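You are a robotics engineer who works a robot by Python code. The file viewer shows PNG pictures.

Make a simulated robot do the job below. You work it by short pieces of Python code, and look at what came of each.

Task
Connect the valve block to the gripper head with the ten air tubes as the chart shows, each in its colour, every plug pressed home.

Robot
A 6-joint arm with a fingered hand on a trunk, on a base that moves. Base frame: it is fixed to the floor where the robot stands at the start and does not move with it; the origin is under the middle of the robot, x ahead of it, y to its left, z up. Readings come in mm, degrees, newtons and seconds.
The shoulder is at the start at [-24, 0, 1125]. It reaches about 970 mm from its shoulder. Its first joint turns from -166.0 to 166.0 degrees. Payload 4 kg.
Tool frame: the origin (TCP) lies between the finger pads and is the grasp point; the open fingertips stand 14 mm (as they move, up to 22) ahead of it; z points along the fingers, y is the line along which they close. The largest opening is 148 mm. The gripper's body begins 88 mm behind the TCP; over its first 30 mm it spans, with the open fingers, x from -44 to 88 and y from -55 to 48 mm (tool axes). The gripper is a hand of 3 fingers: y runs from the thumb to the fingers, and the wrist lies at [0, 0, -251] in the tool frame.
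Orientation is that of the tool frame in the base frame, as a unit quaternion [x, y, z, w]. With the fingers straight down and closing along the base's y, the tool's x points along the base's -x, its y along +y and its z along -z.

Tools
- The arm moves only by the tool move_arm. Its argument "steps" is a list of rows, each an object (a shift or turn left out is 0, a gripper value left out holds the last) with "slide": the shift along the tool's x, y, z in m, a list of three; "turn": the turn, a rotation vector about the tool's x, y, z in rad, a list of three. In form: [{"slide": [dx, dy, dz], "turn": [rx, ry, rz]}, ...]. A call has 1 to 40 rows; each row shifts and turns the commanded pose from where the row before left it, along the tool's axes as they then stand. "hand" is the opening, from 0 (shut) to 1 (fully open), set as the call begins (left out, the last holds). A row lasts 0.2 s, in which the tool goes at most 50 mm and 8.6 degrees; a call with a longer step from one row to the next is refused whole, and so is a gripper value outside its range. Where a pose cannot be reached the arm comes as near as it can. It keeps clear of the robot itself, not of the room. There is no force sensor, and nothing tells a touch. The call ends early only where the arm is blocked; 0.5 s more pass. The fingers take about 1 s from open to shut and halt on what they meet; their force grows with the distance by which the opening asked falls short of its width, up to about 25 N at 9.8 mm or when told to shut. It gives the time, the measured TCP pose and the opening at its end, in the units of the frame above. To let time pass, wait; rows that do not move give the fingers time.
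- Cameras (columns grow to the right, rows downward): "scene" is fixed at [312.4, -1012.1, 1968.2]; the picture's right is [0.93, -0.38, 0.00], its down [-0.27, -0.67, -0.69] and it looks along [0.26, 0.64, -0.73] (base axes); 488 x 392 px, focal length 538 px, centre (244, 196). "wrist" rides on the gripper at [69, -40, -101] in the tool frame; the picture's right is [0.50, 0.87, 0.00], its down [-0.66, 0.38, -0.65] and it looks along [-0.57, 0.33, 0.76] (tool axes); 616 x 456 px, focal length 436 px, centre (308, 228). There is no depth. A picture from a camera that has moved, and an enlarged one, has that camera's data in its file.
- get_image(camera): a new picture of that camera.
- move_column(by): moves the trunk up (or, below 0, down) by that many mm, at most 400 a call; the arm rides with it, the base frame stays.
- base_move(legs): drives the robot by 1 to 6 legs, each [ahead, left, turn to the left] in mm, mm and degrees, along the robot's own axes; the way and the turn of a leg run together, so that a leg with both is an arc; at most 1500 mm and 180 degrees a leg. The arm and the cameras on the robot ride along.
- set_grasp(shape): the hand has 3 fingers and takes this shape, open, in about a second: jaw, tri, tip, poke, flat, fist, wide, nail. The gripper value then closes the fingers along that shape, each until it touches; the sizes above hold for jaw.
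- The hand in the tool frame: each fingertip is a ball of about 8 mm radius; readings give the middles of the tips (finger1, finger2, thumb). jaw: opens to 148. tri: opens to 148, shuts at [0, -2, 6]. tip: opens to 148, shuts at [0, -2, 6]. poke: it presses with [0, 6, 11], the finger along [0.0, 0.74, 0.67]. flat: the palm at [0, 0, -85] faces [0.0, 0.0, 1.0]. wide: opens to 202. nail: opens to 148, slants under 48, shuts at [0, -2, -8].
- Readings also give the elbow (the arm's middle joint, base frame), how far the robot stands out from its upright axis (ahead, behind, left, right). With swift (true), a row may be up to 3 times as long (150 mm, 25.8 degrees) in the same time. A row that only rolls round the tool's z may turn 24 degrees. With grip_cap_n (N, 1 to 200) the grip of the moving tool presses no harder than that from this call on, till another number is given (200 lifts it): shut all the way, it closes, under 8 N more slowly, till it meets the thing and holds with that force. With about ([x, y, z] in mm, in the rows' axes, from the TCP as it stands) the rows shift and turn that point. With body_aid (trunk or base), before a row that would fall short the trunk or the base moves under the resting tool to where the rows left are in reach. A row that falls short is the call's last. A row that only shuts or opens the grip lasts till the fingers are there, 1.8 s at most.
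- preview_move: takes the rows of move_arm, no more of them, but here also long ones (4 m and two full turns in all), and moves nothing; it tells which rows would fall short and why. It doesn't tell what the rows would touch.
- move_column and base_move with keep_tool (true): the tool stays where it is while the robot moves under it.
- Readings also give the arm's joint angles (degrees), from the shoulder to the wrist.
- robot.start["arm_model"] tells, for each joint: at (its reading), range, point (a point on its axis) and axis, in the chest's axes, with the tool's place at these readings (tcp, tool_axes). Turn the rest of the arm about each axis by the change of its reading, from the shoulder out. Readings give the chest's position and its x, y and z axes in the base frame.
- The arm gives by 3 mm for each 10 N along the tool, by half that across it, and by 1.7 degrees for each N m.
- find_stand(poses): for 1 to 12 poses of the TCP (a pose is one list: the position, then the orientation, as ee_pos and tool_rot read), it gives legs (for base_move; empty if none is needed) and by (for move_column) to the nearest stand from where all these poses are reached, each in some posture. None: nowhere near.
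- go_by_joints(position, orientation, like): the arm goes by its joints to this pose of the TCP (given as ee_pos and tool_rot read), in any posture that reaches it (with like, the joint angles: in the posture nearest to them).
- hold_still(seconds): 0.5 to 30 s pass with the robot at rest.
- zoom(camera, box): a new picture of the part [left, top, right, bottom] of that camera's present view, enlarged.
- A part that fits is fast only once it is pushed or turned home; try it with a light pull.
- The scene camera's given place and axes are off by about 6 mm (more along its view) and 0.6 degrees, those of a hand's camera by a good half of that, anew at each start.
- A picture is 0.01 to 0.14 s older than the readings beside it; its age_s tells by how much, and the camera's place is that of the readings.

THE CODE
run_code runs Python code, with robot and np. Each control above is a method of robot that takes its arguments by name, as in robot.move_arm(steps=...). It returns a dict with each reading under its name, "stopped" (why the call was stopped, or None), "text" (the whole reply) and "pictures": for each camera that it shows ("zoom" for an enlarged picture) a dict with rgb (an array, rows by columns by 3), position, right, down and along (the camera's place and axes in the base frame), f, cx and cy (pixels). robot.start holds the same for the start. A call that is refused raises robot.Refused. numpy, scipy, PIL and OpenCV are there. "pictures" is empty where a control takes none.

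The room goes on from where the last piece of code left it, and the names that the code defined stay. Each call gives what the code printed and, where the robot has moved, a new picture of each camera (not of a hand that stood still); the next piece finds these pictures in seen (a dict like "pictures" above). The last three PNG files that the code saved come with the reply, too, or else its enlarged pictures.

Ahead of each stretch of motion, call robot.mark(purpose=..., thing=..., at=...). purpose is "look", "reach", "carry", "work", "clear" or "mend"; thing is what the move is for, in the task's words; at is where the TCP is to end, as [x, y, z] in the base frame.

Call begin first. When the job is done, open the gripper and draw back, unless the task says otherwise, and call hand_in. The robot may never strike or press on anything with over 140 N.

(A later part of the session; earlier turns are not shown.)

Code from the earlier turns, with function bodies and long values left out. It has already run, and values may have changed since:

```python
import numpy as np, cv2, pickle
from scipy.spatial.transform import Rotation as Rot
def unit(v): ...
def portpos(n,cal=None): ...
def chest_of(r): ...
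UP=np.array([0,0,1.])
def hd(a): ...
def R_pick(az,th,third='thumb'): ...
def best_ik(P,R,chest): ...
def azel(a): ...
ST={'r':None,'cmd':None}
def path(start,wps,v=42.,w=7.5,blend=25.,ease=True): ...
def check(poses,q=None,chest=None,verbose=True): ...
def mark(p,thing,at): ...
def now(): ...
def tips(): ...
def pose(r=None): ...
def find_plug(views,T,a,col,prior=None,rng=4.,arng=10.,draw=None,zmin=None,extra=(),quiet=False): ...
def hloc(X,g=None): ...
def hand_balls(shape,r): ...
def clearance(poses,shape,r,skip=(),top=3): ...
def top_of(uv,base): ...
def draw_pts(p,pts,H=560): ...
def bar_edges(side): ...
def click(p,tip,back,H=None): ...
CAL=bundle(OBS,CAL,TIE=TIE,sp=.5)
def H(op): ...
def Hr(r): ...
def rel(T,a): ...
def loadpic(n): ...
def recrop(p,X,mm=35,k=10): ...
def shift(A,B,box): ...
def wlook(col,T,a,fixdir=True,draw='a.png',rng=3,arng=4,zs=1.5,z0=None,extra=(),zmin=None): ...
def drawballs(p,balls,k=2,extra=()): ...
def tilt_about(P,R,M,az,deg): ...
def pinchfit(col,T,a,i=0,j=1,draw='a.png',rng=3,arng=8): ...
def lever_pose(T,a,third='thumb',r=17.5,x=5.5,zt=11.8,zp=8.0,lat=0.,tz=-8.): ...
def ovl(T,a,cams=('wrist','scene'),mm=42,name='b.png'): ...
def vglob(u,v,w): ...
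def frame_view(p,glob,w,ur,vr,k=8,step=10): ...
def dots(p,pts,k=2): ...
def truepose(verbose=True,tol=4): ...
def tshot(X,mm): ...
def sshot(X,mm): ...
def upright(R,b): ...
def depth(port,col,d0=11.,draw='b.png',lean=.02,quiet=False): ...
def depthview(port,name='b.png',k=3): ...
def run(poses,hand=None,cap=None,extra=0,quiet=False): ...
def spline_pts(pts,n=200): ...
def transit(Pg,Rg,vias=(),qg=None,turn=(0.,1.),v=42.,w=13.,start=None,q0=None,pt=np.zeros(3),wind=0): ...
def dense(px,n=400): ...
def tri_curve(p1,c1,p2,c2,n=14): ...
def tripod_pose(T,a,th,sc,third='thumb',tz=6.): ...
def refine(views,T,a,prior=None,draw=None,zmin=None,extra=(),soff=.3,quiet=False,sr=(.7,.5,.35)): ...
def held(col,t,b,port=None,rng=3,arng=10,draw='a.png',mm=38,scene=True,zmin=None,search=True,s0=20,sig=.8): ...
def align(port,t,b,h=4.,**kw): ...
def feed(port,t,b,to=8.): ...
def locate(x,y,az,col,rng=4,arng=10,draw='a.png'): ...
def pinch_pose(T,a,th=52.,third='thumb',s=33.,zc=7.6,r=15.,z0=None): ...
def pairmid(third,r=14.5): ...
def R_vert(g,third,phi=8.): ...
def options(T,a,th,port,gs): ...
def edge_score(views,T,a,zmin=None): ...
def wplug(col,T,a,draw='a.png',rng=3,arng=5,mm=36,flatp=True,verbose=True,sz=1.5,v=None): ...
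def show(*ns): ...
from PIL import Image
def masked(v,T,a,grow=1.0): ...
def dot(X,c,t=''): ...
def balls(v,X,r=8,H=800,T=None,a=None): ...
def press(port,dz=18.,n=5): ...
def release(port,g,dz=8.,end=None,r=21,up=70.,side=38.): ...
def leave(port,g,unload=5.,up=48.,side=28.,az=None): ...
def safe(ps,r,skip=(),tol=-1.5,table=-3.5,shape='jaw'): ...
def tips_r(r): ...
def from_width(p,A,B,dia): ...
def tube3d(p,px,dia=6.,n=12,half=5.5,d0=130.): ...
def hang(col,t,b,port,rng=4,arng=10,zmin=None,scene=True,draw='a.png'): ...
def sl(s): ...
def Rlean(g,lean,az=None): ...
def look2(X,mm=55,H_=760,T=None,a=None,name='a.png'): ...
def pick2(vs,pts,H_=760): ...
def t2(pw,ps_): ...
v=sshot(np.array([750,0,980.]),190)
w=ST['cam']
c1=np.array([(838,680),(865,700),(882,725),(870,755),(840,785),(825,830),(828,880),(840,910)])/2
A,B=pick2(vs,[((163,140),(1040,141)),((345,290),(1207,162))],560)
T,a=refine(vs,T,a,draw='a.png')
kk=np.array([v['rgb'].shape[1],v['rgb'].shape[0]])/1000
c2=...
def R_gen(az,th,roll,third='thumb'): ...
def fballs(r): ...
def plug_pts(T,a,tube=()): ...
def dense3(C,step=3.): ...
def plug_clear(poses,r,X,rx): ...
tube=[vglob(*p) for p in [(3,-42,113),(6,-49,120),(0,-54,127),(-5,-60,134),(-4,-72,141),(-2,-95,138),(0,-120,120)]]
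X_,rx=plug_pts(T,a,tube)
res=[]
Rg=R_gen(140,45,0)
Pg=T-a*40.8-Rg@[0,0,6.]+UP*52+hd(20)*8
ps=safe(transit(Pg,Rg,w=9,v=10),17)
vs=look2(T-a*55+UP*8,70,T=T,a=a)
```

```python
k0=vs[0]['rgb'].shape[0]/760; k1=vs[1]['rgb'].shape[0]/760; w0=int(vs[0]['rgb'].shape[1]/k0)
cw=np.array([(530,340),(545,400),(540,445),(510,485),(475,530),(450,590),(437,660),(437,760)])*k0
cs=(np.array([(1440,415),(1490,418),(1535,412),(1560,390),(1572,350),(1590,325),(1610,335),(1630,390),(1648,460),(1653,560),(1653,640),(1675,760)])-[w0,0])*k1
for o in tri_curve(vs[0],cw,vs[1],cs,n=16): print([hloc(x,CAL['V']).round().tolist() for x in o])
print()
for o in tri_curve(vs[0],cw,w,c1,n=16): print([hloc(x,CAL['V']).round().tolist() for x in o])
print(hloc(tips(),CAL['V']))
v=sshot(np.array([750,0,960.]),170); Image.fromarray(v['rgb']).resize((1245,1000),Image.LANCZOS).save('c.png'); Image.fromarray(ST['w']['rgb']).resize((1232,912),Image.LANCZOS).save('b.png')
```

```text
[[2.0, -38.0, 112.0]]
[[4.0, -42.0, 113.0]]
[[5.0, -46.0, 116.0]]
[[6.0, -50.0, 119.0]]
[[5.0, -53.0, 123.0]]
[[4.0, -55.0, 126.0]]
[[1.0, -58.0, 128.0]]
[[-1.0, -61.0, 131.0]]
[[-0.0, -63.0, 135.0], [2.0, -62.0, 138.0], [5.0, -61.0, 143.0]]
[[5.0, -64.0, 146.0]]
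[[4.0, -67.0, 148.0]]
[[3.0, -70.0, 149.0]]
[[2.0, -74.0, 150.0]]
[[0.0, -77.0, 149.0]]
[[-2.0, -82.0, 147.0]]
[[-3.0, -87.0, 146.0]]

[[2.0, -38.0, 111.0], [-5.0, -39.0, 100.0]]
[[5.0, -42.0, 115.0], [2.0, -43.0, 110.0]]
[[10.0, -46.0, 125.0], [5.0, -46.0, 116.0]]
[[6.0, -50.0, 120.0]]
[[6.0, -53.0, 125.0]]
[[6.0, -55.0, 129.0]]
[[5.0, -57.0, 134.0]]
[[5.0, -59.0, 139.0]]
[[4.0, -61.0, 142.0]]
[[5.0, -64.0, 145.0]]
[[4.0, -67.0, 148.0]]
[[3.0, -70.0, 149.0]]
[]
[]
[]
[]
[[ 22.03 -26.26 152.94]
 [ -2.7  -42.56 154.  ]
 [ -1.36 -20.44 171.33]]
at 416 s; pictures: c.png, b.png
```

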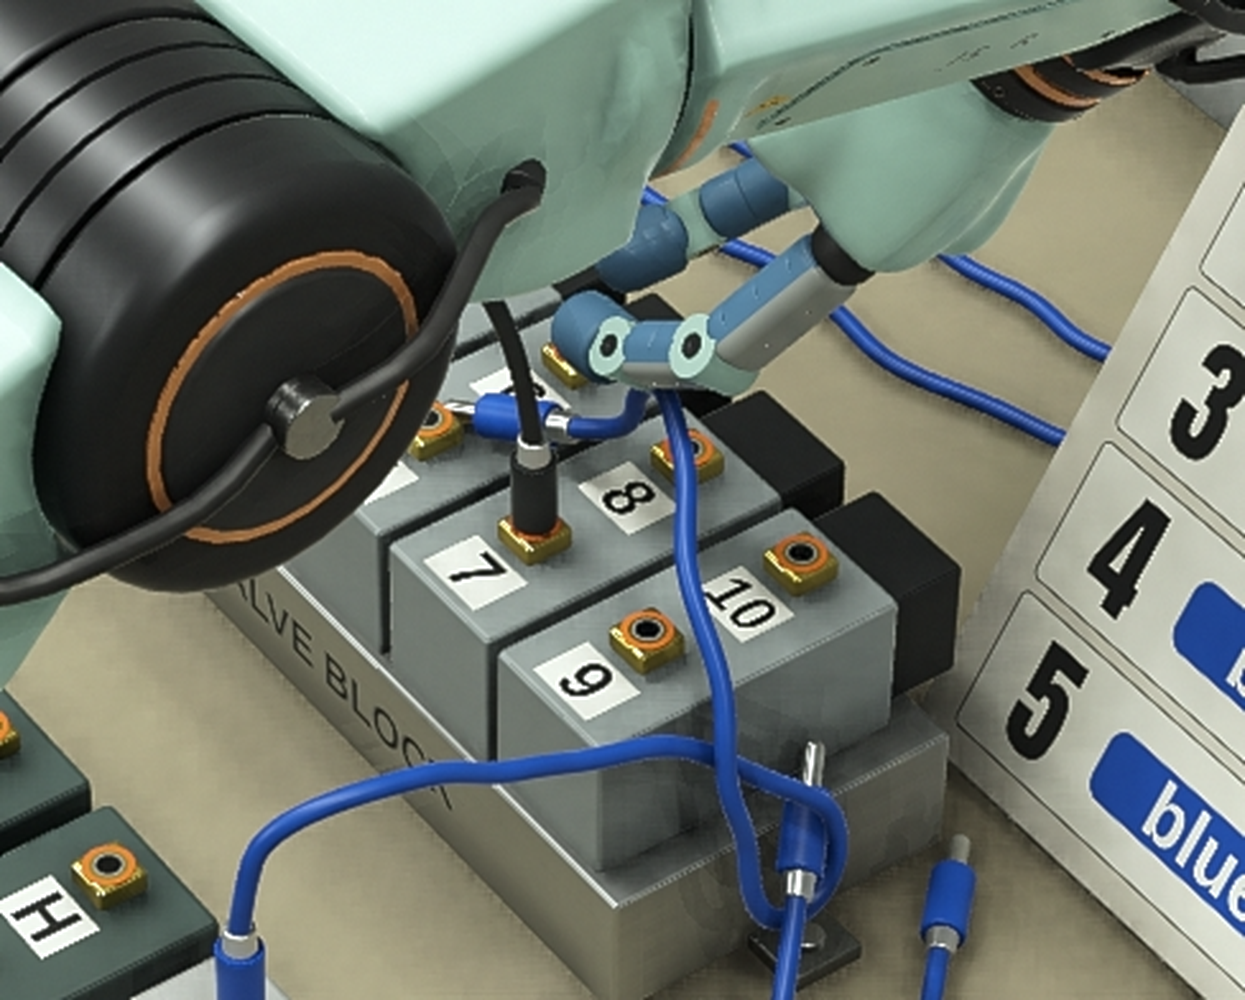

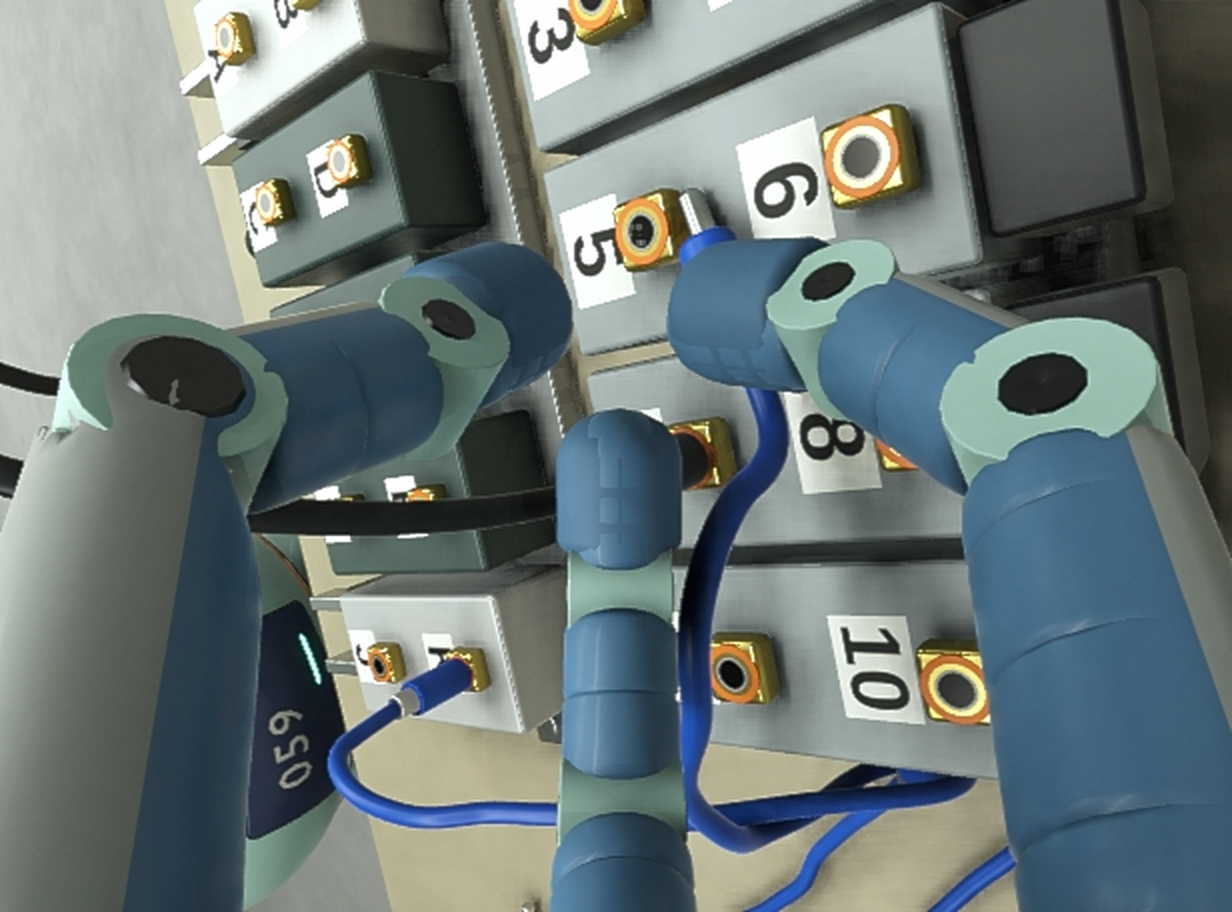

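```python
open('lib34.py','a').write('''
def real_balls(r):
    out=[]; rs=np.broadcast_to(r,3)
    for nm,az_,r in zip(('f1','f2','th'),(30,150,270),rs):
        pts=[(r,6,8),(r+3,2,9),(r+13,-13,9.8),(34+.75*r,-41,11),(30,-92,12)]
        for k,(A,B) in enumerate(zip(pts[:-1],pts[1:])):
            for t in np.linspace(0,1,(2,5,7,9)[k])[:-1]:
                q=np.array(A)*(1-t)+np.array(B)*t; out.append((nm+str(k),hd(az_)*q[0]+UP*q[1],q[2]))
    return [o[0] for o in out],np.array([o[1] for o in out]),np.array([o[2] for o in out])
def near(P,R,r,X,rx):
    nm,C,rad=real_balls(r); W=P+C@R.T; d=np.linalg.norm(W[:,None]-X[None],axis=2)-rad[:,None]-rx[None]; i,j=np.unravel_index(d.argmin(),d.shape)
    return round(float(d[i,j]),1),nm[i],int(j),unit(X[j]-W[i]).round(1).tolist()
'''); exec(open('lib34.py').read())
tube=[vglob(*p) for p in [(4,-42,113.5),(6,-50,119.5),(6,-55,129),(5,-60,140),(4,-67,148),(2,-74,150),(-3,-87,146),(-6,-110,131),(-8,-130,112)]]
X_,rx=plug_pts(T,a,tube); X7=np.array([portpos('7')+UP*z_ for z_ in range(-6,70,2)]); r7=np.array([9 if z_<0 else 6.5 if z_<24 else 4.2 if z_<31 else 3 for z_ in range(-6,70,2)])
eu=hd(13.65); F=T-a*41
for az,th,roll in ((128,48,0),(132,48,0),(136,48,0),(132,42,0),(132,54,0),(130,48,10),(134,48,-10)):
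    R_=R_gen(az,th,roll); print('az',az,th,roll,'phi',np.degrees(np.arccos(R_[:,2]@a)).round())
    for du,dz in ((-4,40),(-2,30),(0,22),(2,14),(3,7),(3,1.5)):
        P_=F+eu*du+UP*dz-R_@[0,0,6.]; f=[hloc(P_+R_@(hd(x)*16+UP*6),CAL['V']).round().tolist() for x in (30,150)]
        print('   ',du,dz,'tube',near(P_,R_,16,X_,rx),'p7',near(P_,R_,16,X7,r7)[:2],f)
```

```text
az 128 48 0 phi 24.0
    -4 40 tube (7.7, 'f22', 38, [0.9, 0.0, -0.4]) p7 (-3.6, 'f21') [[9.0, -30.0, 142.0], [-16.0, -41.0, 142.0]]
    -2 30 tube (2.3, 'f22', 40, [1.0, -0.0, -0.2]) p7 (-1.7, 'f21') [[11.0, -30.0, 132.0], [-14.0, -41.0, 132.0]]
    0 22 tube (-1.3, 'f23', 42, [0.7, 0.5, -0.5]) p7 (-1.9, 'f21') [[13.0, -30.0, 124.0], [-12.0, -41.0, 124.0]]
    2 14 tube (-6.4, 'f23', 44, [1.0, 0.1, -0.3]) p7 (-1.2, 'f21') [[15.0, -30.0, 116.0], [-10.0, -41.0, 116.0]]
    3 7 tube (-11.0, 'f23', 45, [0.9, 0.1, -0.5]) p7 (-0.2, 'f21') [[16.0, -30.0, 109.0], [-9.0, -41.0, 109.0]]
    3 1.5 tube (-11.5, 'f23', 46, [-0.3, -0.0, -1.0]) p7 (-0.3, 'f21') [[16.0, -30.0, 104.0], [-9.0, -41.0, 104.0]]
az 132 48 0 phi 24.0
    -4 40 tube (4.7, 'f22', 38, [0.9, 0.1, -0.5]) p7 (-1.8, 'f21') [[9.0, -29.0, 142.0], [-15.0, -42.0, 142.0]]
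    -2 30 tube (-1.4, 'f22', 40, [1.0, -0.0, -0.2]) p7 (-0.2, 'f21') [[11.0, -29.0, 132.0], [-13.0, -42.0, 132.0]]
    0 22 tube (-4.8, 'f23', 43, [0.9, 0.2, -0.4]) p7 (-0.6, 'f21') [[13.0, -29.0, 124.0], [-11.0, -42.0, 124.0]]
    2 14 tube (-10.7, 'f23', 44, [0.8, 0.2, -0.6]) p7 (0.6, 'f21') [[15.0, -29.0, 116.0], [-9.0, -42.0, 116.0]]
    3 7 tube (-11.7, 'f23', 45, [-0.8, -0.1, -0.6]) p7 (1.6, 'f21') [[16.0, -29.0, 109.0], [-8.0, -42.0, 109.0]]
    3 1.5 tube (-10.3, 'f23', 46, [-0.4, -0.7, 0.6]) p7 (0.9, 'f21') [[16.0, -29.0, 104.0], [-8.0, -42.0, 104.0]]
az 136 48 0 phi 26.0
    -4 40 tube (1.7, 'f22', 38, [0.8, 0.1, -0.6]) p7 (-0.4, 'f21') [[9.0, -28.0, 142.0], [-14.0, -42.0, 142.0]]
    -2 30 tube (-5.0, 'f22', 40, [1.0, -0.0, -0.3]) p7 (1.1, 'f21') [[11.0, -28.0, 132.0], [-12.0, -42.0, 132.0]]
    0 22 tube (-8.7, 'f23', 43, [0.7, 0.2, -0.6]) p7 (0.7, 'f21') [[13.0, -28.0, 124.0], [-10.0, -42.0, 124.0]]
    2 14 tube (-11.5, 'f23', 44, [-0.7, -0.1, -0.7]) p7 (2.1, 'f21') [[15.0, -28.0, 116.0], [-8.0, -42.0, 116.0]]
    3 7 tube (-9.0, 'f23', 45, [-0.5, -0.6, 0.7]) p7 (3.1, 'f21') [[16.0, -28.0, 109.0], [-7.0, -42.0, 109.0]]
    3 1.5 tube (-6.5, 'f23', 46, [-0.8, -0.5, 0.3]) p7 (2.2, 'f21') [[16.0, -28.0, 104.0], [-7.0, -42.0, 104.0]]
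az 132 42 0 phi 30.0
    -4 40 tube (6.9, 'f22', 36, [0.9, 0.1, -0.4]) p7 (-1.8, 'f21') [[10.0, -29.0, 143.0], [-15.0, -42.0, 143.0]]
    -2 30 tube (0.9, 'f22', 40, [0.9, -0.1, -0.5]) p7 (0.2, 'f21') [[12.0, -29.0, 133.0], [-13.0, -42.0, 133.0]]
    0 22 tube (-3.3, 'f22', 41, [1.0, 0.1, -0.3]) p7 (-0.1, 'f21') [[14.0, -29.0, 125.0], [-11.0, -42.0, 125.0]]
    2 14 tube (-7.2, 'f23', 42, [0.6, 0.6, -0.6]) p7 (0.6, 'f21') [[16.0, -29.0, 117.0], [-9.0, -42.0, 117.0]]
    3 7 tube (-10.7, 'f23', 43, [0.9, 0.3, 0.3]) p7 (1.6, 'f21') [[17.0, -29.0, 110.0], [-8.0, -42.0, 110.0]]
    3 1.5 tube (-13.7, 'f23', 44, [-0.5, 0.1, -0.8]) p7 (1.6, 'f21') [[17.0, -29.0, 105.0], [-8.0, -42.0, 105.0]]
az 132 54 0 phi 19.0
    -4 40 tube (2.0, 'f22', 40, [0.9, 0.1, -0.5]) p7 (-1.9, 'f21') [[9.0, -28.0, 142.0], [-15.0, -41.0, 142.0]]
    -2 30 tube (-3.0, 'f22', 41, [1.0, 0.3, -0.1]) p7 (-0.7, 'f21') [[11.0, -28.0, 132.0], [-13.0, -41.0, 132.0]]
    0 22 tube (-8.2, 'f23', 44, [0.6, 0.4, -0.7]) p7 (-1.1, 'f21') [[13.0, -28.0, 124.0], [-11.0, -41.0, 124.0]]
    2 14 tube (-11.1, 'f23', 45, [0.6, -0.2, 0.7]) p7 (0.4, 'f21') [[15.0, -28.0, 116.0], [-9.0, -41.0, 116.0]]
    3 7 tube (-9.7, 'f23', 46, [-0.7, -0.3, 0.7]) p7 (1.4, 'f21') [[16.0, -28.0, 109.0], [-8.0, -41.0, 109.0]]
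    3 1.5 tube (-6.7, 'f23', 47, [-0.9, -0.2, 0.3]) p7 (0.3, 'f21') [[16.0, -28.0, 103.0], [-8.0, -41.0, 103.0]]
az 130 48 10 phi 24.0
    -4 40 tube (12.0, 'f22', 36, [0.9, 0.0, -0.4]) p7 (-5.6, 'f21') [[9.0, -31.0, 141.0], [-17.0, -40.0, 144.0]]
    -2 30 tube (6.6, 'f22', 40, [0.9, -0.1, -0.4]) p7 (-3.7, 'f21') [[11.0, -31.0, 131.0], [-15.0, -40.0, 134.0]]
    0 22 tube (2.9, 'f22', 40, [1.0, 0.2, -0.1]) p7 (-2.9, 'f21') [[13.0, -31.0, 123.0], [-13.0, -40.0, 126.0]]
    2 14 tube (-2.6, 'f23', 42, [0.9, 0.4, -0.3]) p7 (-3.2, 'f21') [[15.0, -31.0, 115.0], [-11.0, -40.0, 118.0]]
    3 7 tube (-7.2, 'f23', 43, [0.7, 0.5, -0.5]) p7 (-2.2, 'f21') [[16.0, -31.0, 108.0], [-10.0, -40.0, 111.0]]
    3 1.5 tube (-9.0, 'f23', 44, [0.2, 0.6, -0.8]) p7 (-2.2, 'f21') [[16.0, -31.0, 102.0], [-10.0, -40.0, 106.0]]
az 134 48 -10 phi 25.0
    -4 40 tube (-3.3, 'f22', 38, [0.9, 0.1, -0.5]) p7 (1.8, 'f21') [[9.0, -26.0, 144.0], [-12.0, -43.0, 141.0]]
    -2 30 tube (-9.9, 'f22', 41, [0.8, 0.5, -0.4]) p7 (2.7, 'f21') [[11.0, -26.0, 134.0], [-10.0, -43.0, 131.0]]
    0 22 tube (-12.9, 'f23', 44, [0.1, -1.0, -0.1]) p7 (2.4, 'f21') [[13.0, -26.0, 126.0], [-8.0, -43.0, 123.0]]
    2 14 tube (-8.2, 'f23', 45, [-0.9, -0.4, 0.2]) p7 (4.3, 'f21') [[15.0, -26.0, 118.0], [-6.0, -43.0, 115.0]]
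    3 7 tube (-4.0, 'f23', 46, [-0.6, -0.5, 0.6]) p7 (5.3, 'f21') [[16.0, -26.0, 111.0], [-5.0, -43.0, 108.0]]
    3 1.5 tube (-2.0, 'f23', 47, [-0.8, -0.5, 0.4]) p7 (3.5, 'f21') [[16.0, -26.0, 106.0], [-5.0, -43.0, 102.0]]
at 416 s; pictures: none, as the robot has not moved
```

```python
ST['cmd']=pose(); R_=R_gen(130,47,2); c_t=np.array([0,0,6.])
wp=[(F+eu*du+UP*dz-R_@c_t,R_) for du,dz in ((-2,50),(-2,32),(0.5,22),(3,13))]
ps=path(ST['cmd'],wp,v=9,w=5); print(len(ps)); print(clearance(ps,'jaw',16))
mark('reach','blue plug of tube 5-K',ps[-1][0]); run(ps,extra=1)
vs=look2(T-a*45+UP*8,65,T=T,a=a); print(hloc(tips(),CAL['V']))
```

```text
8
[('plug7', (-4.5, 'f20', 5)), ('fit7', (6.1, 'f20', 7)), ('fit8', (8.9, 'f10', 7))]
t 417.6 P [754.03  34.3  973.69] dP [ 1.02 -0.07 -0.96] dR [ 0.17 -0.03  0.09] w 17.6 tips [[14.8, 9.7, 6.2], [-13.4, 7.9, 5.9], [-0.8, -16.3, 6.3]] q [-2. 55.  0. 54. 42. 88. 56.]
[[ 17.84 -29.73 113.01]
 [ -8.09 -40.78 115.17]
 [ -3.44 -20.09 132.34]]
at 418 s; pictures: scene, wrist, a.png
```

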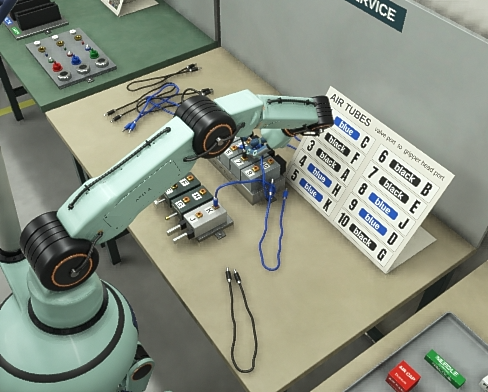

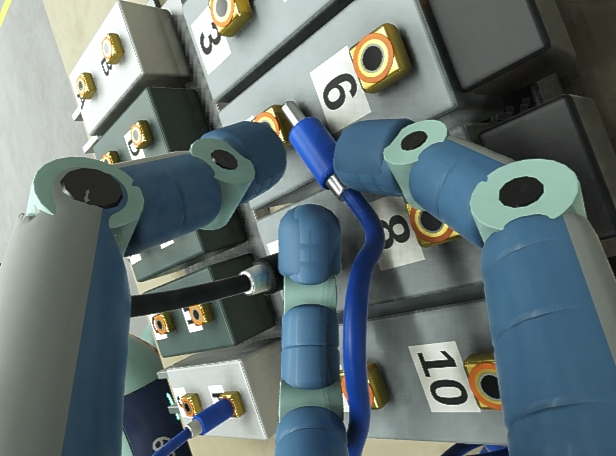

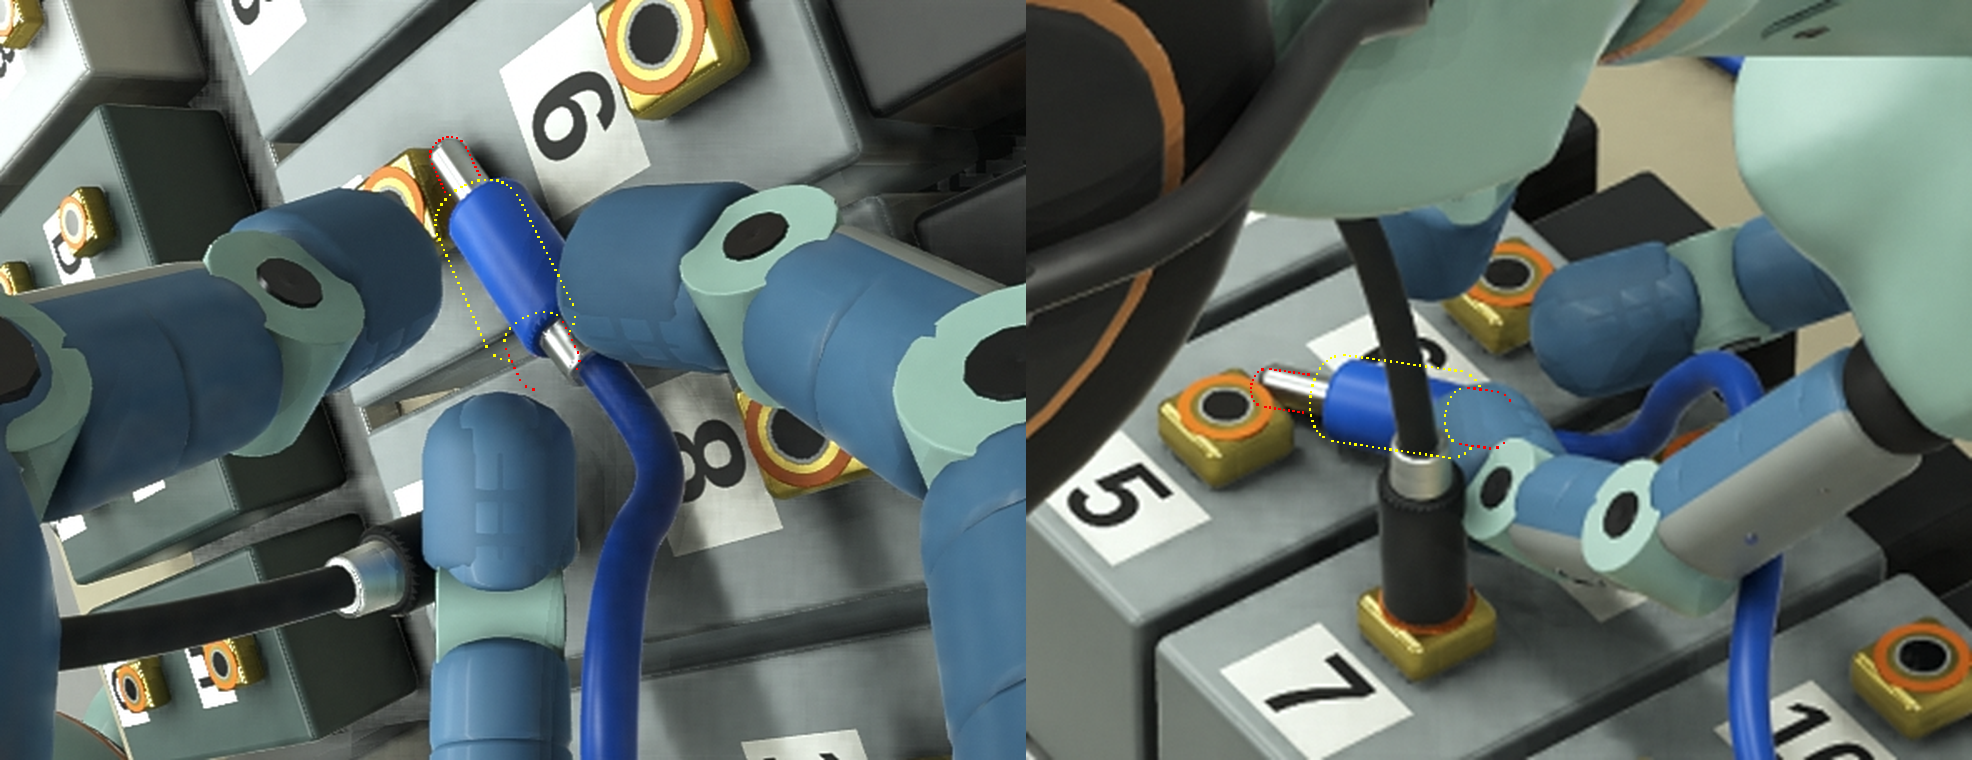

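```python
T0,a0=T.copy(),a.copy()
a=unit(hd(131)*np.cos(np.radians(14))-UP*np.sin(np.radians(14))); T=T0+np.array([.5,-.5,0])
vs=[tshot(T-a*22,40),sshot(T-a*22,45)]
T,a=find_plug(vs,T,a,'blue',rng=3,arng=8,quiet=True); T,a=refine(vs,T,a,draw='a.png')
print(hloc(T,CAL['V']),azel(a),'ferrule',hloc(T-a*41,CAL['V'])); rel(T,a); P,R=pose(); print(R.T@(T-a*41-P),R.T@a)
```

```text
refined [725.46  68.76 946.23] (128.0, -8.9) n 228 inl 171 med 0.075 off [0.02 0.19] sd [0.16 0.04 0.19]
[-15.09   5.51  97.03] (128.0, -8.9) ferrule [  1.61 -31.4  103.37]
f1: s 47.6 lat -15.5 up 8.7 z 113.0 | f2: s 47.3 lat 12.7 up 11.0 z 115.2 | th: s 33.2 lat -0.1 up 30.5 z 132.3 r [17.7 15.6 16.3] tz [6.2 5.9 6.3]
[-0.38 13.35 16.94] [ 0.02 -0.56  0.83]
at 418 s; pictures: a.png
```

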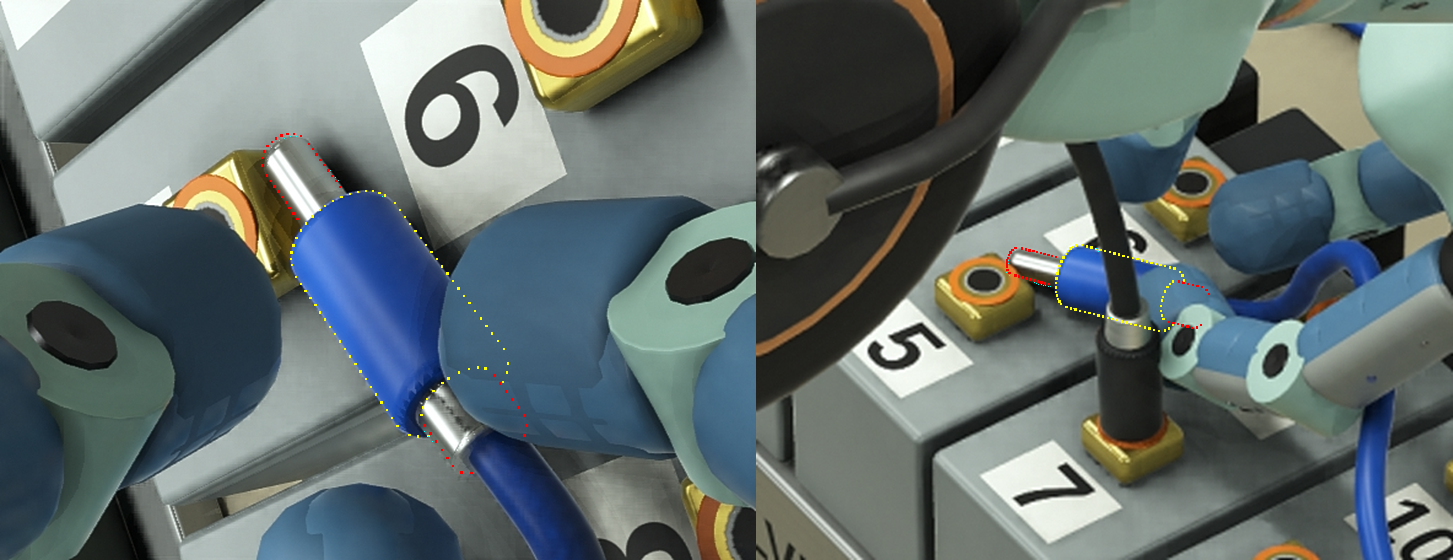

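```python
v=sshot(vglob(5,-90,115),110); Image.fromarray(v['rgb']).resize((1245,1000),Image.LANCZOS).save('c.png'); w=ST['cam']; Image.fromarray(ST['w']['rgb']).resize((1232,912),Image.LANCZOS).save('b.png')
nm,C,rad=real_balls([17.7,15.6,16.3]); W=P+C@R.T
for n_,x,r_ in zip(nm,hloc(W,CAL['V']),rad):
    if n_.startswith('f2'): print(n_,x.round(),round(r_,1))
```

```text
f20 [ -8. -41. 115.] 8.0
f21 [ -9. -45. 117.] 9.0
f21 [ -9. -50. 119.] 9.2
f21 [-10. -54. 120.] 9.4
f21 [-10. -58. 122.] 9.6
f22 [-10. -62. 124.] 9.8
f22 [-11. -67. 126.] 10.0
f22 [-11. -72. 128.] 10.2
f22 [-11. -77. 130.] 10.4
f22 [-12. -82. 132.] 10.6
f22 [-12. -87. 135.] 10.8
f23 [-12. -92. 137.] 11.0
f23 [ -9. -95. 142.] 11.1
f23 [ -6. -98. 147.] 11.2
f23 [  -2. -101.  152.] 11.4
f23 [   1. -103.  157.] 11.5
f23 [   4. -106.  162.] 11.6
f23 [   8. -109.  167.] 11.8
f23 [  11. -112.  172.] 11.9
at 418 s; pictures: c.png, b.png
```

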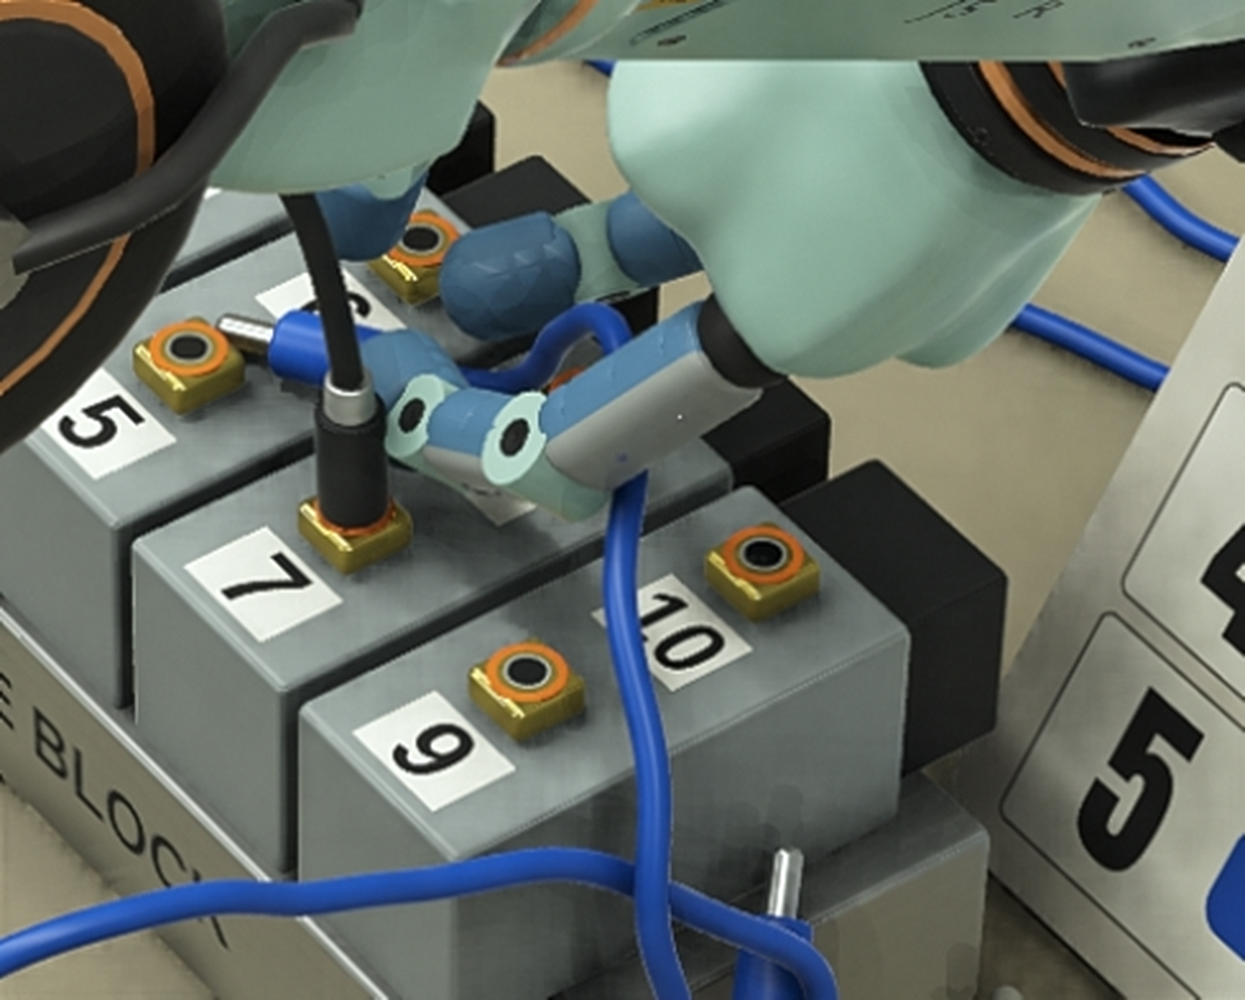

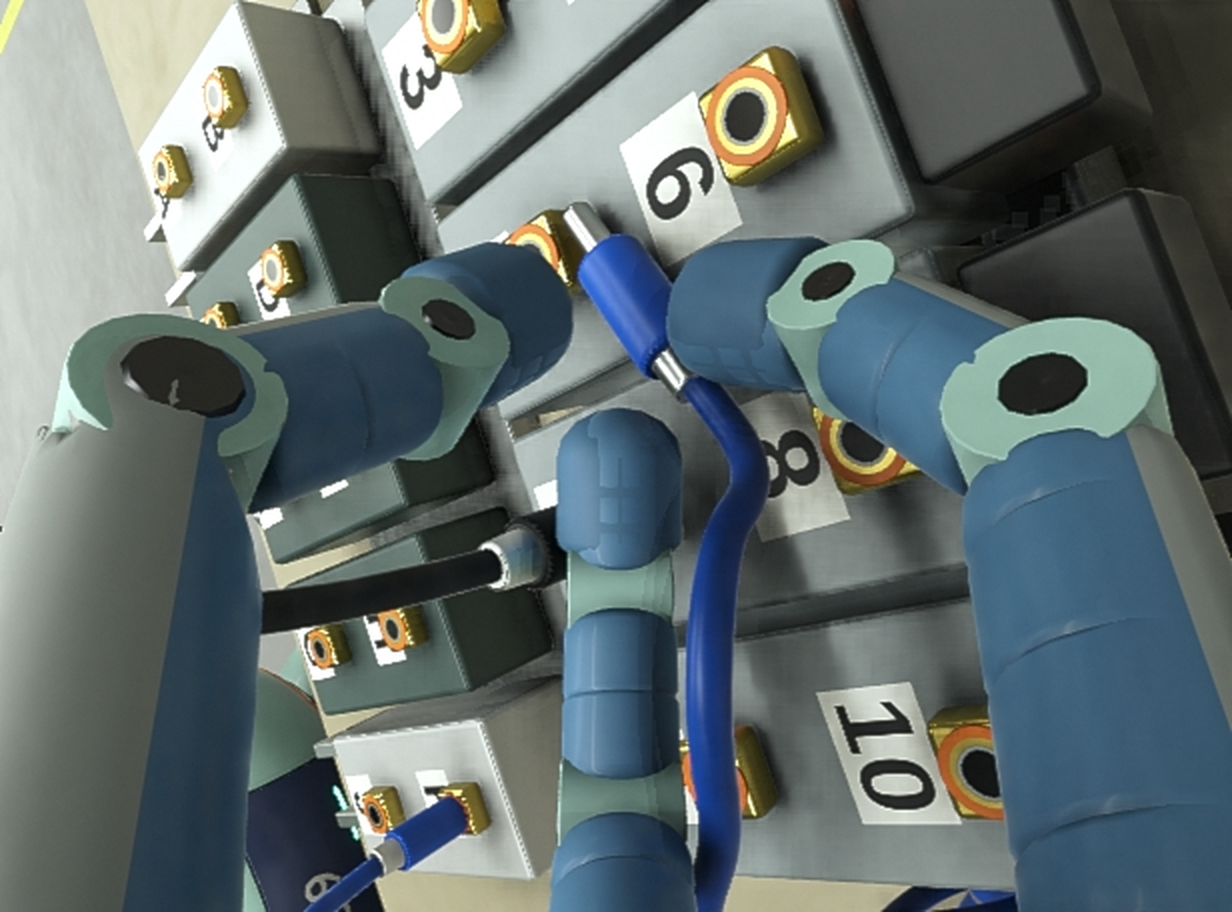

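```python
ST['cmd']=pose(); R1=R_gen(145,50,0)
wp=[(F+eu*du+UP*dz-R_@c_t,R_) for du,dz in ((1,24),(-2,36),(-1,54))]+[(vglob(20,-36,166)-R_gen(138,48,0)@c_t,R_gen(138,48,0)),(vglob(42,-44,158)-R1@c_t,R1),(vglob(46,-46,140)-R1@c_t,R1)]
ps=path(ST['cmd'],wp,v=14,w=6); check(ps); print(clearance(ps,'jaw',16)); X0,rx0=X_,rx
print([near(P_,R2_,16,X0,rx0)[0] for P_,R2_ in ps])
```

```text
rows 10 ik err 30.94 end [ -2.  69.   0.  23.  37. 109.  53.] min [-2. 52.  0. 23. 37. 88. 53.] max [ -2.  69.   0.  57.  42. 109.  62.] step 21.0
[('chart', (-25.2, 'wrist', 9)), ('plug7', (-4.2, 'f20', 1)), ('fit7', (9.2, 'f20', 0))]
[-6.2, -0.3, 5.9, 8.7, 5.6, 6.4, 12.9, 19.1, 21.7, 22.4]
at 418 s; pictures: none, as the robot has not moved
```

```python
def ev(C,az,th,roll,r,X=None,rx_=None):
    R2=R_gen(az,th,roll); P2=vglob(*C)-R2@c_t; q_,e=best_ik(P2,R2,chest_of(ST['r'])); cl=dict(clearance([(P2,R2)],'jaw',r,top=12))
    f=[hloc(P2+R2@(hd(x)*r+UP*6),CAL['V']).round().tolist() for x in (30,150,270)]
    print(C,az,th,roll,'ik',round(e,1),'q4',q_[3].round(),'tube',near(P2,R2,r,X0 if X is None else X,rx0 if X is None else rx_),'p7',near(P2,R2,r,X7,r7)[0],{k:cl[k][0] for k in ('chart','valve','fit8','fit6','fit7','fit10') if k in cl},f)
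    return P2,R2
for C,az,th,ro in [((15,-36,166),128,45,-10),((32,-44,160),126,45,-15),((34,-46,142),126,45,-15),((30,-48,128),127,46,-15),((18,-47,125),130,47,-15),((8,-44,121),133,48,-15),((2,-38,115),135,48,-15),((-1,-31,110),136,48,-15)]: ev(C,az,th,ro,18)
```

```text
(15, -36, 166) 128 45 -10 ik 0.0 q4 52.0 tube (2.7, 'f21', 33, [0.0, -0.3, -0.9]) p7 19.5 {'chart': 70.3, 'valve': 53.7, 'fit8': 47.4, 'fit6': 55.1, 'fit7': 50.2, 'fit10': 59.2} [[32.0, -33.0, 162.0], [6.0, -49.0, 158.0], [7.0, -26.0, 179.0]]
(32, -44, 160) 126 45 -15 ik 0.0 q4 46.0 tube (8.0, 'f21', 33, [-0.9, -0.3, -0.3]) p7 38.3 {'chart': 57.2, 'valve': 46.8, 'fit8': 38.9, 'fit6': 56.5, 'fit7': 53.5, 'fit10': 48.2} [[49.0, -40.0, 157.0], [24.0, -57.0, 151.0], [23.0, -34.0, 172.0]]
(34, -46, 142) 126 45 -15 ik 0.0 q4 46.0 tube (8.9, 'f21', 28, [-1.0, 0.0, 0.1]) p7 38.4 {'chart': 47.7, 'valve': 28.8, 'fit8': 20.9, 'fit6': 44.5, 'fit7': 42.6, 'fit10': 30.5} [[51.0, -42.0, 139.0], [26.0, -59.0, 133.0], [25.0, -36.0, 154.0]]
(30, -48, 128) 127 46 -15 ik 0.0 q4 47.0 tube (7.8, 'f20', 23, [-0.9, 0.3, 0.2]) p7 32.8 {'chart': 40.5, 'valve': 14.6, 'fit8': 7.0, 'fit6': 35.6, 'fit7': 32.4, 'fit10': 16.2} [[47.0, -44.0, 125.0], [22.0, -61.0, 119.0], [21.0, -39.0, 141.0]]
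(18, -47, 125) 130 47 -15 ik 0.0 q4 48.0 tube (0.9, 'f20', 22, [-0.6, 0.7, 0.4]) p7 21.1 {'chart': 39.9, 'valve': 11.4, 'fit8': 6.1, 'fit6': 29.5, 'fit7': 20.8, 'fit10': 13.6} [[35.0, -42.0, 122.0], [10.0, -60.0, 116.0], [9.0, -38.0, 138.0]]
(8, -44, 121) 133 48 -15 ik 0.0 q4 48.0 tube (-0.8, 'f23', 50, [-0.9, -0.3, 0.2]) p7 11.7 {'chart': 37.0, 'valve': 7.3, 'fit8': 7.3, 'fit6': 23.8, 'fit7': 10.5, 'fit10': 13.4} [[25.0, -38.0, 118.0], [1.0, -58.0, 112.0], [-2.0, -36.0, 134.0]]
(2, -38, 115) 135 48 -15 ik 0.0 q4 48.0 tube (-0.8, 'f23', 49, [-0.9, -0.4, 0.4]) p7 5.5 {'chart': 35.3, 'valve': 1.3, 'fit8': 6.5, 'fit6': 15.2, 'fit7': 3.3, 'fit10': 12.1} [[18.0, -32.0, 112.0], [-4.0, -52.0, 106.0], [-8.0, -30.0, 128.0]]
(-1, -31, 110) 136 48 -15 ik 0.0 q4 48.0 tube (1.0, 'f23', 47, [-0.8, -0.3, 0.5]) p7 1.6 {'chart': 33.9, 'valve': -3.7, 'fit8': 8.7, 'fit6': 6.5, 'fit7': 0.1, 'fit10': 10.5} [[15.0, -24.0, 107.0], [-7.0, -45.0, 101.0], [-11.0, -24.0, 123.0]]
at 418 s; pictures: none, as the robot has not moved
```

```python
def PC(C,az,th,roll):
    R2=R_gen(az,th,roll); return vglob(*C)-R2@c_t,R2
ST['cmd']=pose()
wp=[(F+eu*du+UP*dz-R_@c_t,R_) for du,dz in ((1.5,24),(-1,38),(0,56))]+[PC((15,-36,169),128,45,-8),PC((33,-44,162),126,45,-15),PC((33,-47,136),126,45,-15)]
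ps=path(ST['cmd'],wp,v=14,w=6); check(ps); print(clearance(ps,'jaw',17))
mark('reach','blue plug of tube 5-K',ps[-1][0]); run(ps,extra=1)
vs=look2(T0-a0*45+UP*8,65,T=T0,a=a0); print(hloc(tips(),CAL['V']))
```

```text
rows 10 ik err 0.02 end [-1. 57.  0. 47. 41. 90. 45.] min [-2. 51.  0. 46. 41. 88. 45.] max [-1. 57.  0. 56. 42. 91. 57.] step 4.0
[('plug7', (-4.1, 'f20', 1)), ('fit7', (8.8, 'f20', 0)), ('fit8', (12.0, 'f10', 0))]
t 419.9 P [788.25  24.1  989.06] dP [ 1.17 -1.55 -0.39] dR [-0.02 -0.03  0.2 ] w 17.6 tips [[14.8, 9.7, 6.2], [-13.4, 7.9, 5.9], [-0.8, -16.3, 6.3]] q [-1. 58.  0. 45. 41. 90. 45.]
[[ 50.71 -45.08 131.67]
 [ 26.7  -59.52 127.94]
 [ 24.83 -39.59 146.48]]
at 420 s; pictures: scene, wrist, a.png
```

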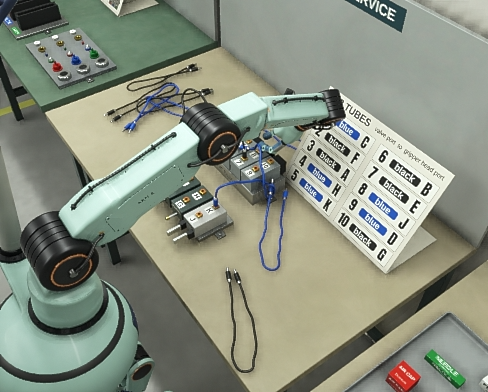

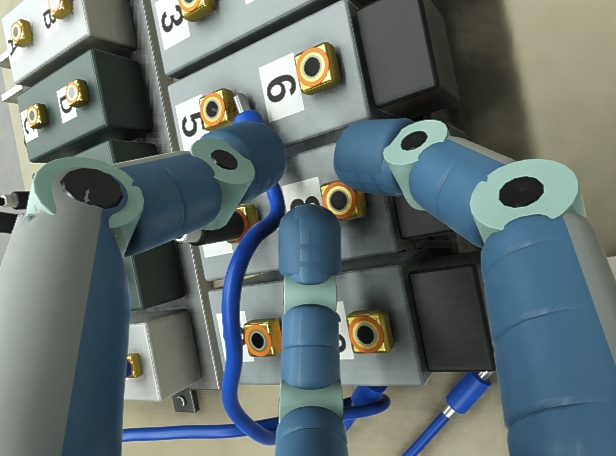

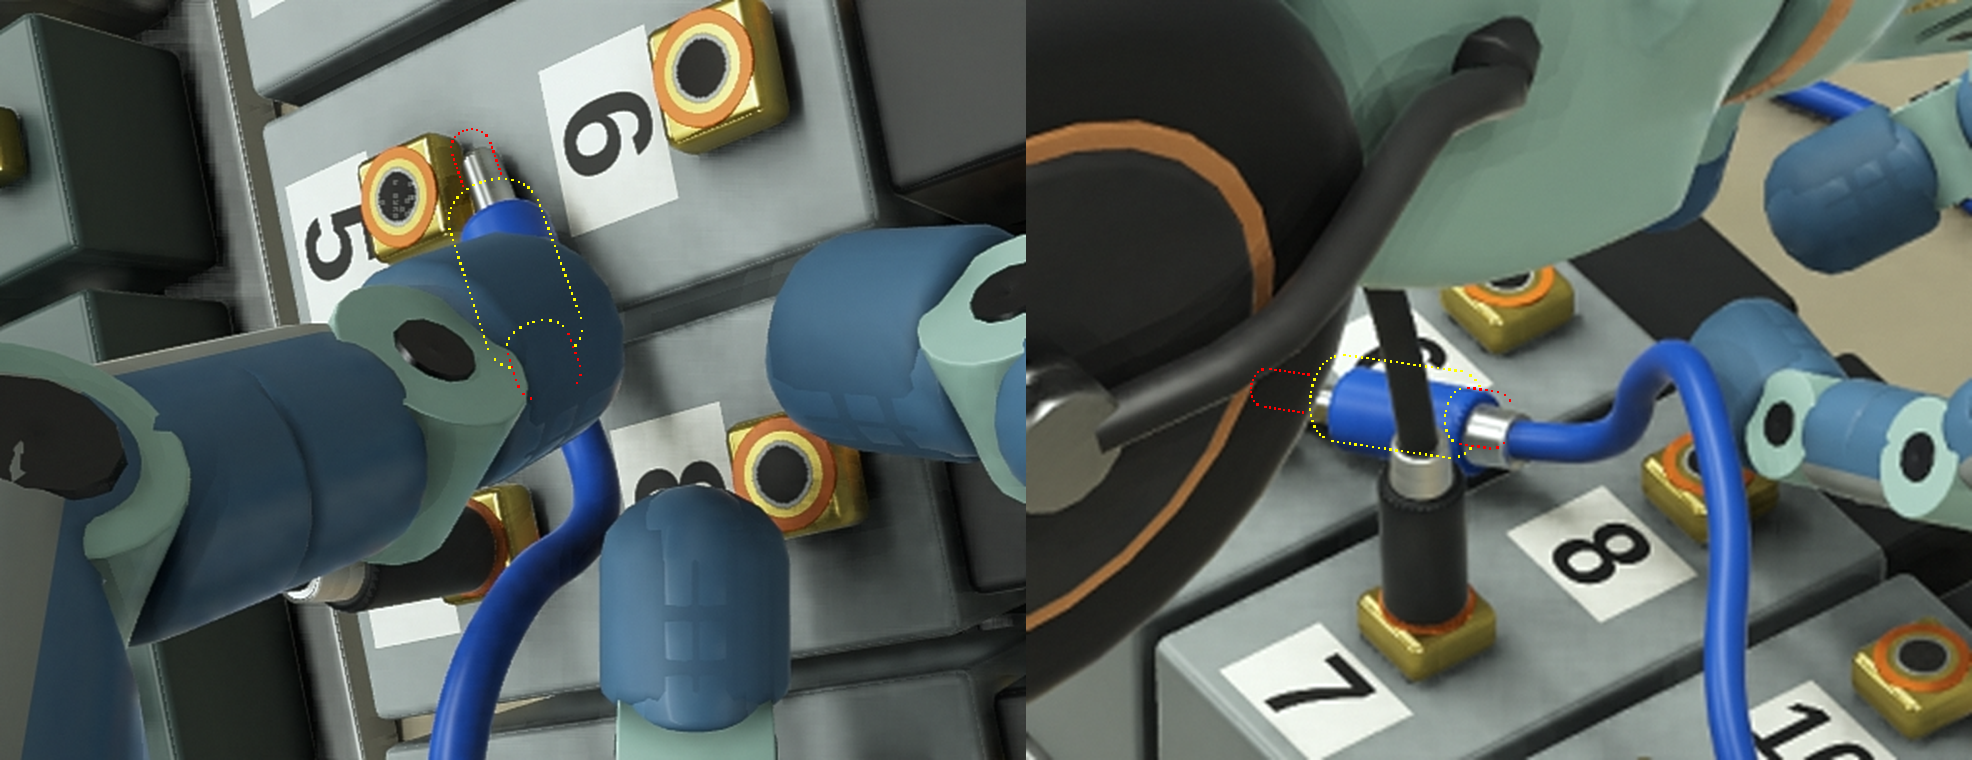

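```python
vs1=vs; T=T0-a0*4+UP*-1; a=unit(a0+UP*.04)
vs=[tshot(T-a*22,40),sshot(T-a*22,45)]
T,a=find_plug(vs,T,a,'blue',rng=3,arng=6,quiet=True); T,a=refine(vs,T,a,draw='a.png')
print(hloc(T,CAL['V']),azel(a),'ferrule',hloc(T-a*41,CAL['V']))
k0=vs1[0]['rgb'].shape[0]/760; k1=vs1[1]['rgb'].shape[0]/760; w0=int(vs1[0]['rgb'].shape[1]/k0)
cw=np.array([(580,440),(595,490),(580,535),(540,565),(500,610),(473,670),(458,730),(455,760)])*k0
cs=(np.array([(1515,440),(1560,443),(1605,438),(1627,415),(1640,375),(1660,355),(1685,360),(1705,400),(1722,460),(1730,540),(1725,640),(1735,760)])-[w0,0])*k1
for o in tri_curve(vs1[0],cw,vs1[1],cs,n=14): print([hloc(x,CAL['V']).round().tolist() for x in o])
```

```text
refined [726.68  66.56 944.65] (124.0, -15.9) n 181 inl 117 med 0.091 off [0.14 0.18] sd [0.21 0.07 0.27]
[-14.43   3.08  95.45] (124.0, -15.9) ferrule [ -0.69 -33.88 106.69]
[[3.0, -42.0, 110.0]]
[[5.0, -46.0, 111.0]]
[[6.0, -50.0, 114.0]]
[[7.0, -53.0, 118.0], [9.0, -54.0, 122.0], [15.0, -54.0, 130.0]]
[[7.0, -56.0, 121.0], [8.0, -55.0, 123.0], [14.0, -56.0, 132.0]]
[[2.0, -57.0, 122.0], [7.0, -57.0, 128.0], [11.0, -57.0, 134.0]]
[[-0.0, -59.0, 124.0], [7.0, -58.0, 133.0], [9.0, -59.0, 135.0]]
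[[-1.0, -61.0, 126.0], [5.0, -61.0, 134.0], [8.0, -60.0, 137.0]]
[[-1.0, -63.0, 129.0], [3.0, -63.0, 135.0], [7.0, -63.0, 140.0]]
[[6.0, -65.0, 142.0]]
[[7.0, -68.0, 144.0]]
[[6.0, -70.0, 145.0]]
[[5.0, -73.0, 146.0]]
[[5.0, -76.0, 147.0]]
at 420 s; pictures: a.png
```

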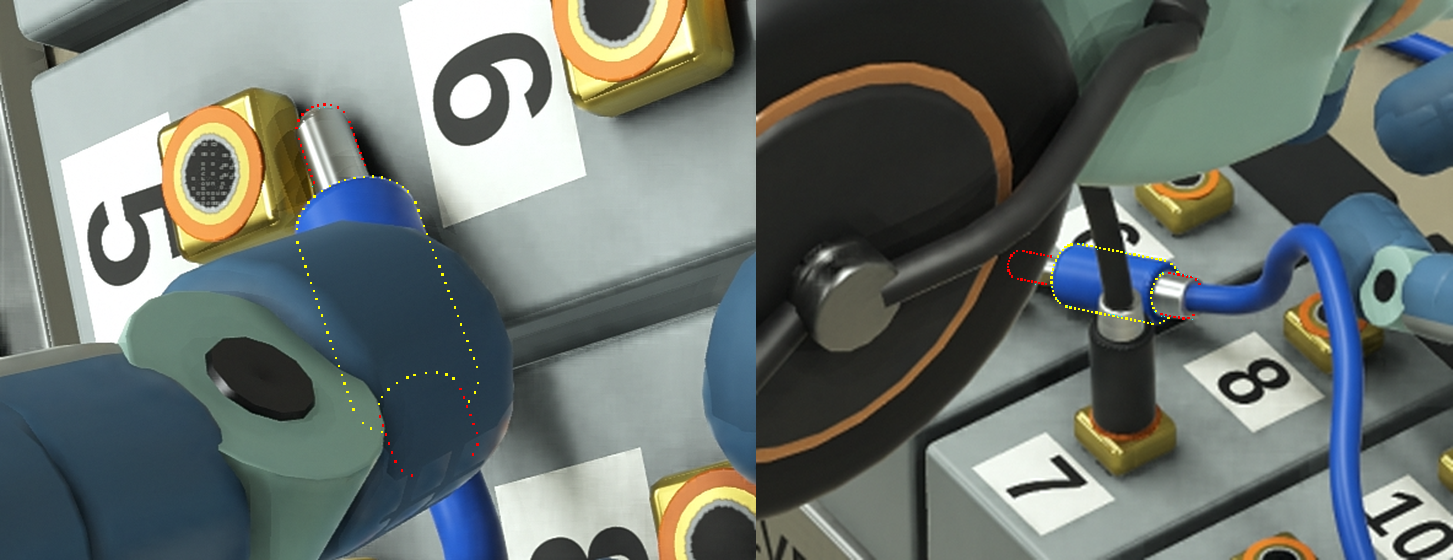

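```python
tube=[vglob(*p) for p in [(3,-42,110),(6,-50,114),(8,-55,122),(8,-59,134),(6,-66,143),(5,-76,147),(0,-90,143),(-4,-112,128),(-7,-132,110)]]
X0,rx0=plug_pts(T,a,tube)
W_=[((30,-53,128),127,46,-15),((22,-54.5,126),129,46,-15),((16,-54.5,124.5),131,46,-15),((8,-51,121),134,46,-13),((3,-43,115),137,46,-10),((0,-34.5,109.5),138,46,-6)]
for w_ in W_: ev(*w_,17.5)
```

```text
(30, -53, 128) 127 46 -15 ik 0.0 q4 47.0 tube (7.0, 'f20', 24, [-0.9, 0.4, 0.3]) p7 32.9 {'chart': 40.3, 'valve': 14.9, 'fit8': 8.7, 'fit6': 39.6, 'fit7': 33.3, 'fit10': 14.9} [[47.0, -49.0, 125.0], [22.0, -66.0, 119.0], [21.0, -44.0, 140.0]]
(22, -54.5, 126) 129 46 -15 ik 0.0 q4 48.0 tube (3.7, 'th0', 27, [-0.1, -0.9, -0.4]) p7 24.9 {'chart': 41.5, 'valve': 12.9, 'fit8': 8.4, 'fit6': 37.5, 'fit7': 26.3, 'fit10': 12.7} [[39.0, -50.0, 123.0], [14.0, -68.0, 117.0], [13.0, -46.0, 138.0]]
(16, -54.5, 124.5) 131 46 -15 ik 0.0 q4 48.0 tube (1.5, 'f22', 46, [-0.9, -0.2, 0.4]) p7 18.9 {'chart': 41.3, 'valve': 11.4, 'fit8': 9.5, 'fit6': 35.7, 'fit7': 21.0, 'fit10': 12.4} [[32.0, -50.0, 121.0], [9.0, -68.0, 116.0], [7.0, -46.0, 137.0]]
(8, -51, 121) 134 46 -13 ik 0.0 q4 48.0 tube (-3.9, 'f22', 47, [-0.8, -0.2, 0.5]) p7 11.8 {'chart': 39.8, 'valve': 8.2, 'fit8': 5.9, 'fit6': 30.4, 'fit7': 12.1, 'fit10': 14.1} [[24.0, -46.0, 117.0], [1.0, -65.0, 112.0], [-1.0, -43.0, 133.0]]
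(3, -43, 115) 137 46 -10 ik 0.0 q4 46.0 tube (-6.4, 'f23', 48, [-0.8, -0.3, 0.5]) p7 6.9 {'chart': 35.1, 'valve': 2.8, 'fit8': 1.6, 'fit6': 20.4, 'fit7': 4.2, 'fit10': 14.1} [[19.0, -37.0, 111.0], [-4.0, -57.0, 107.0], [-6.0, -35.0, 127.0]]
(0, -34.5, 109.5) 138 46 -6 ik 0.0 q4 46.0 tube (-6.4, 'f23', 46, [-0.5, -0.5, 0.7]) p7 1.2 {'chart': 33.7, 'valve': -1.9, 'fit8': 2.7, 'fit6': 11.3, 'fit7': -0.5, 'fit10': 15.7} [[16.0, -30.0, 104.0], [-8.0, -48.0, 102.0], [-8.0, -26.0, 122.0]]
at 420 s; pictures: none, as the robot has not moved
```

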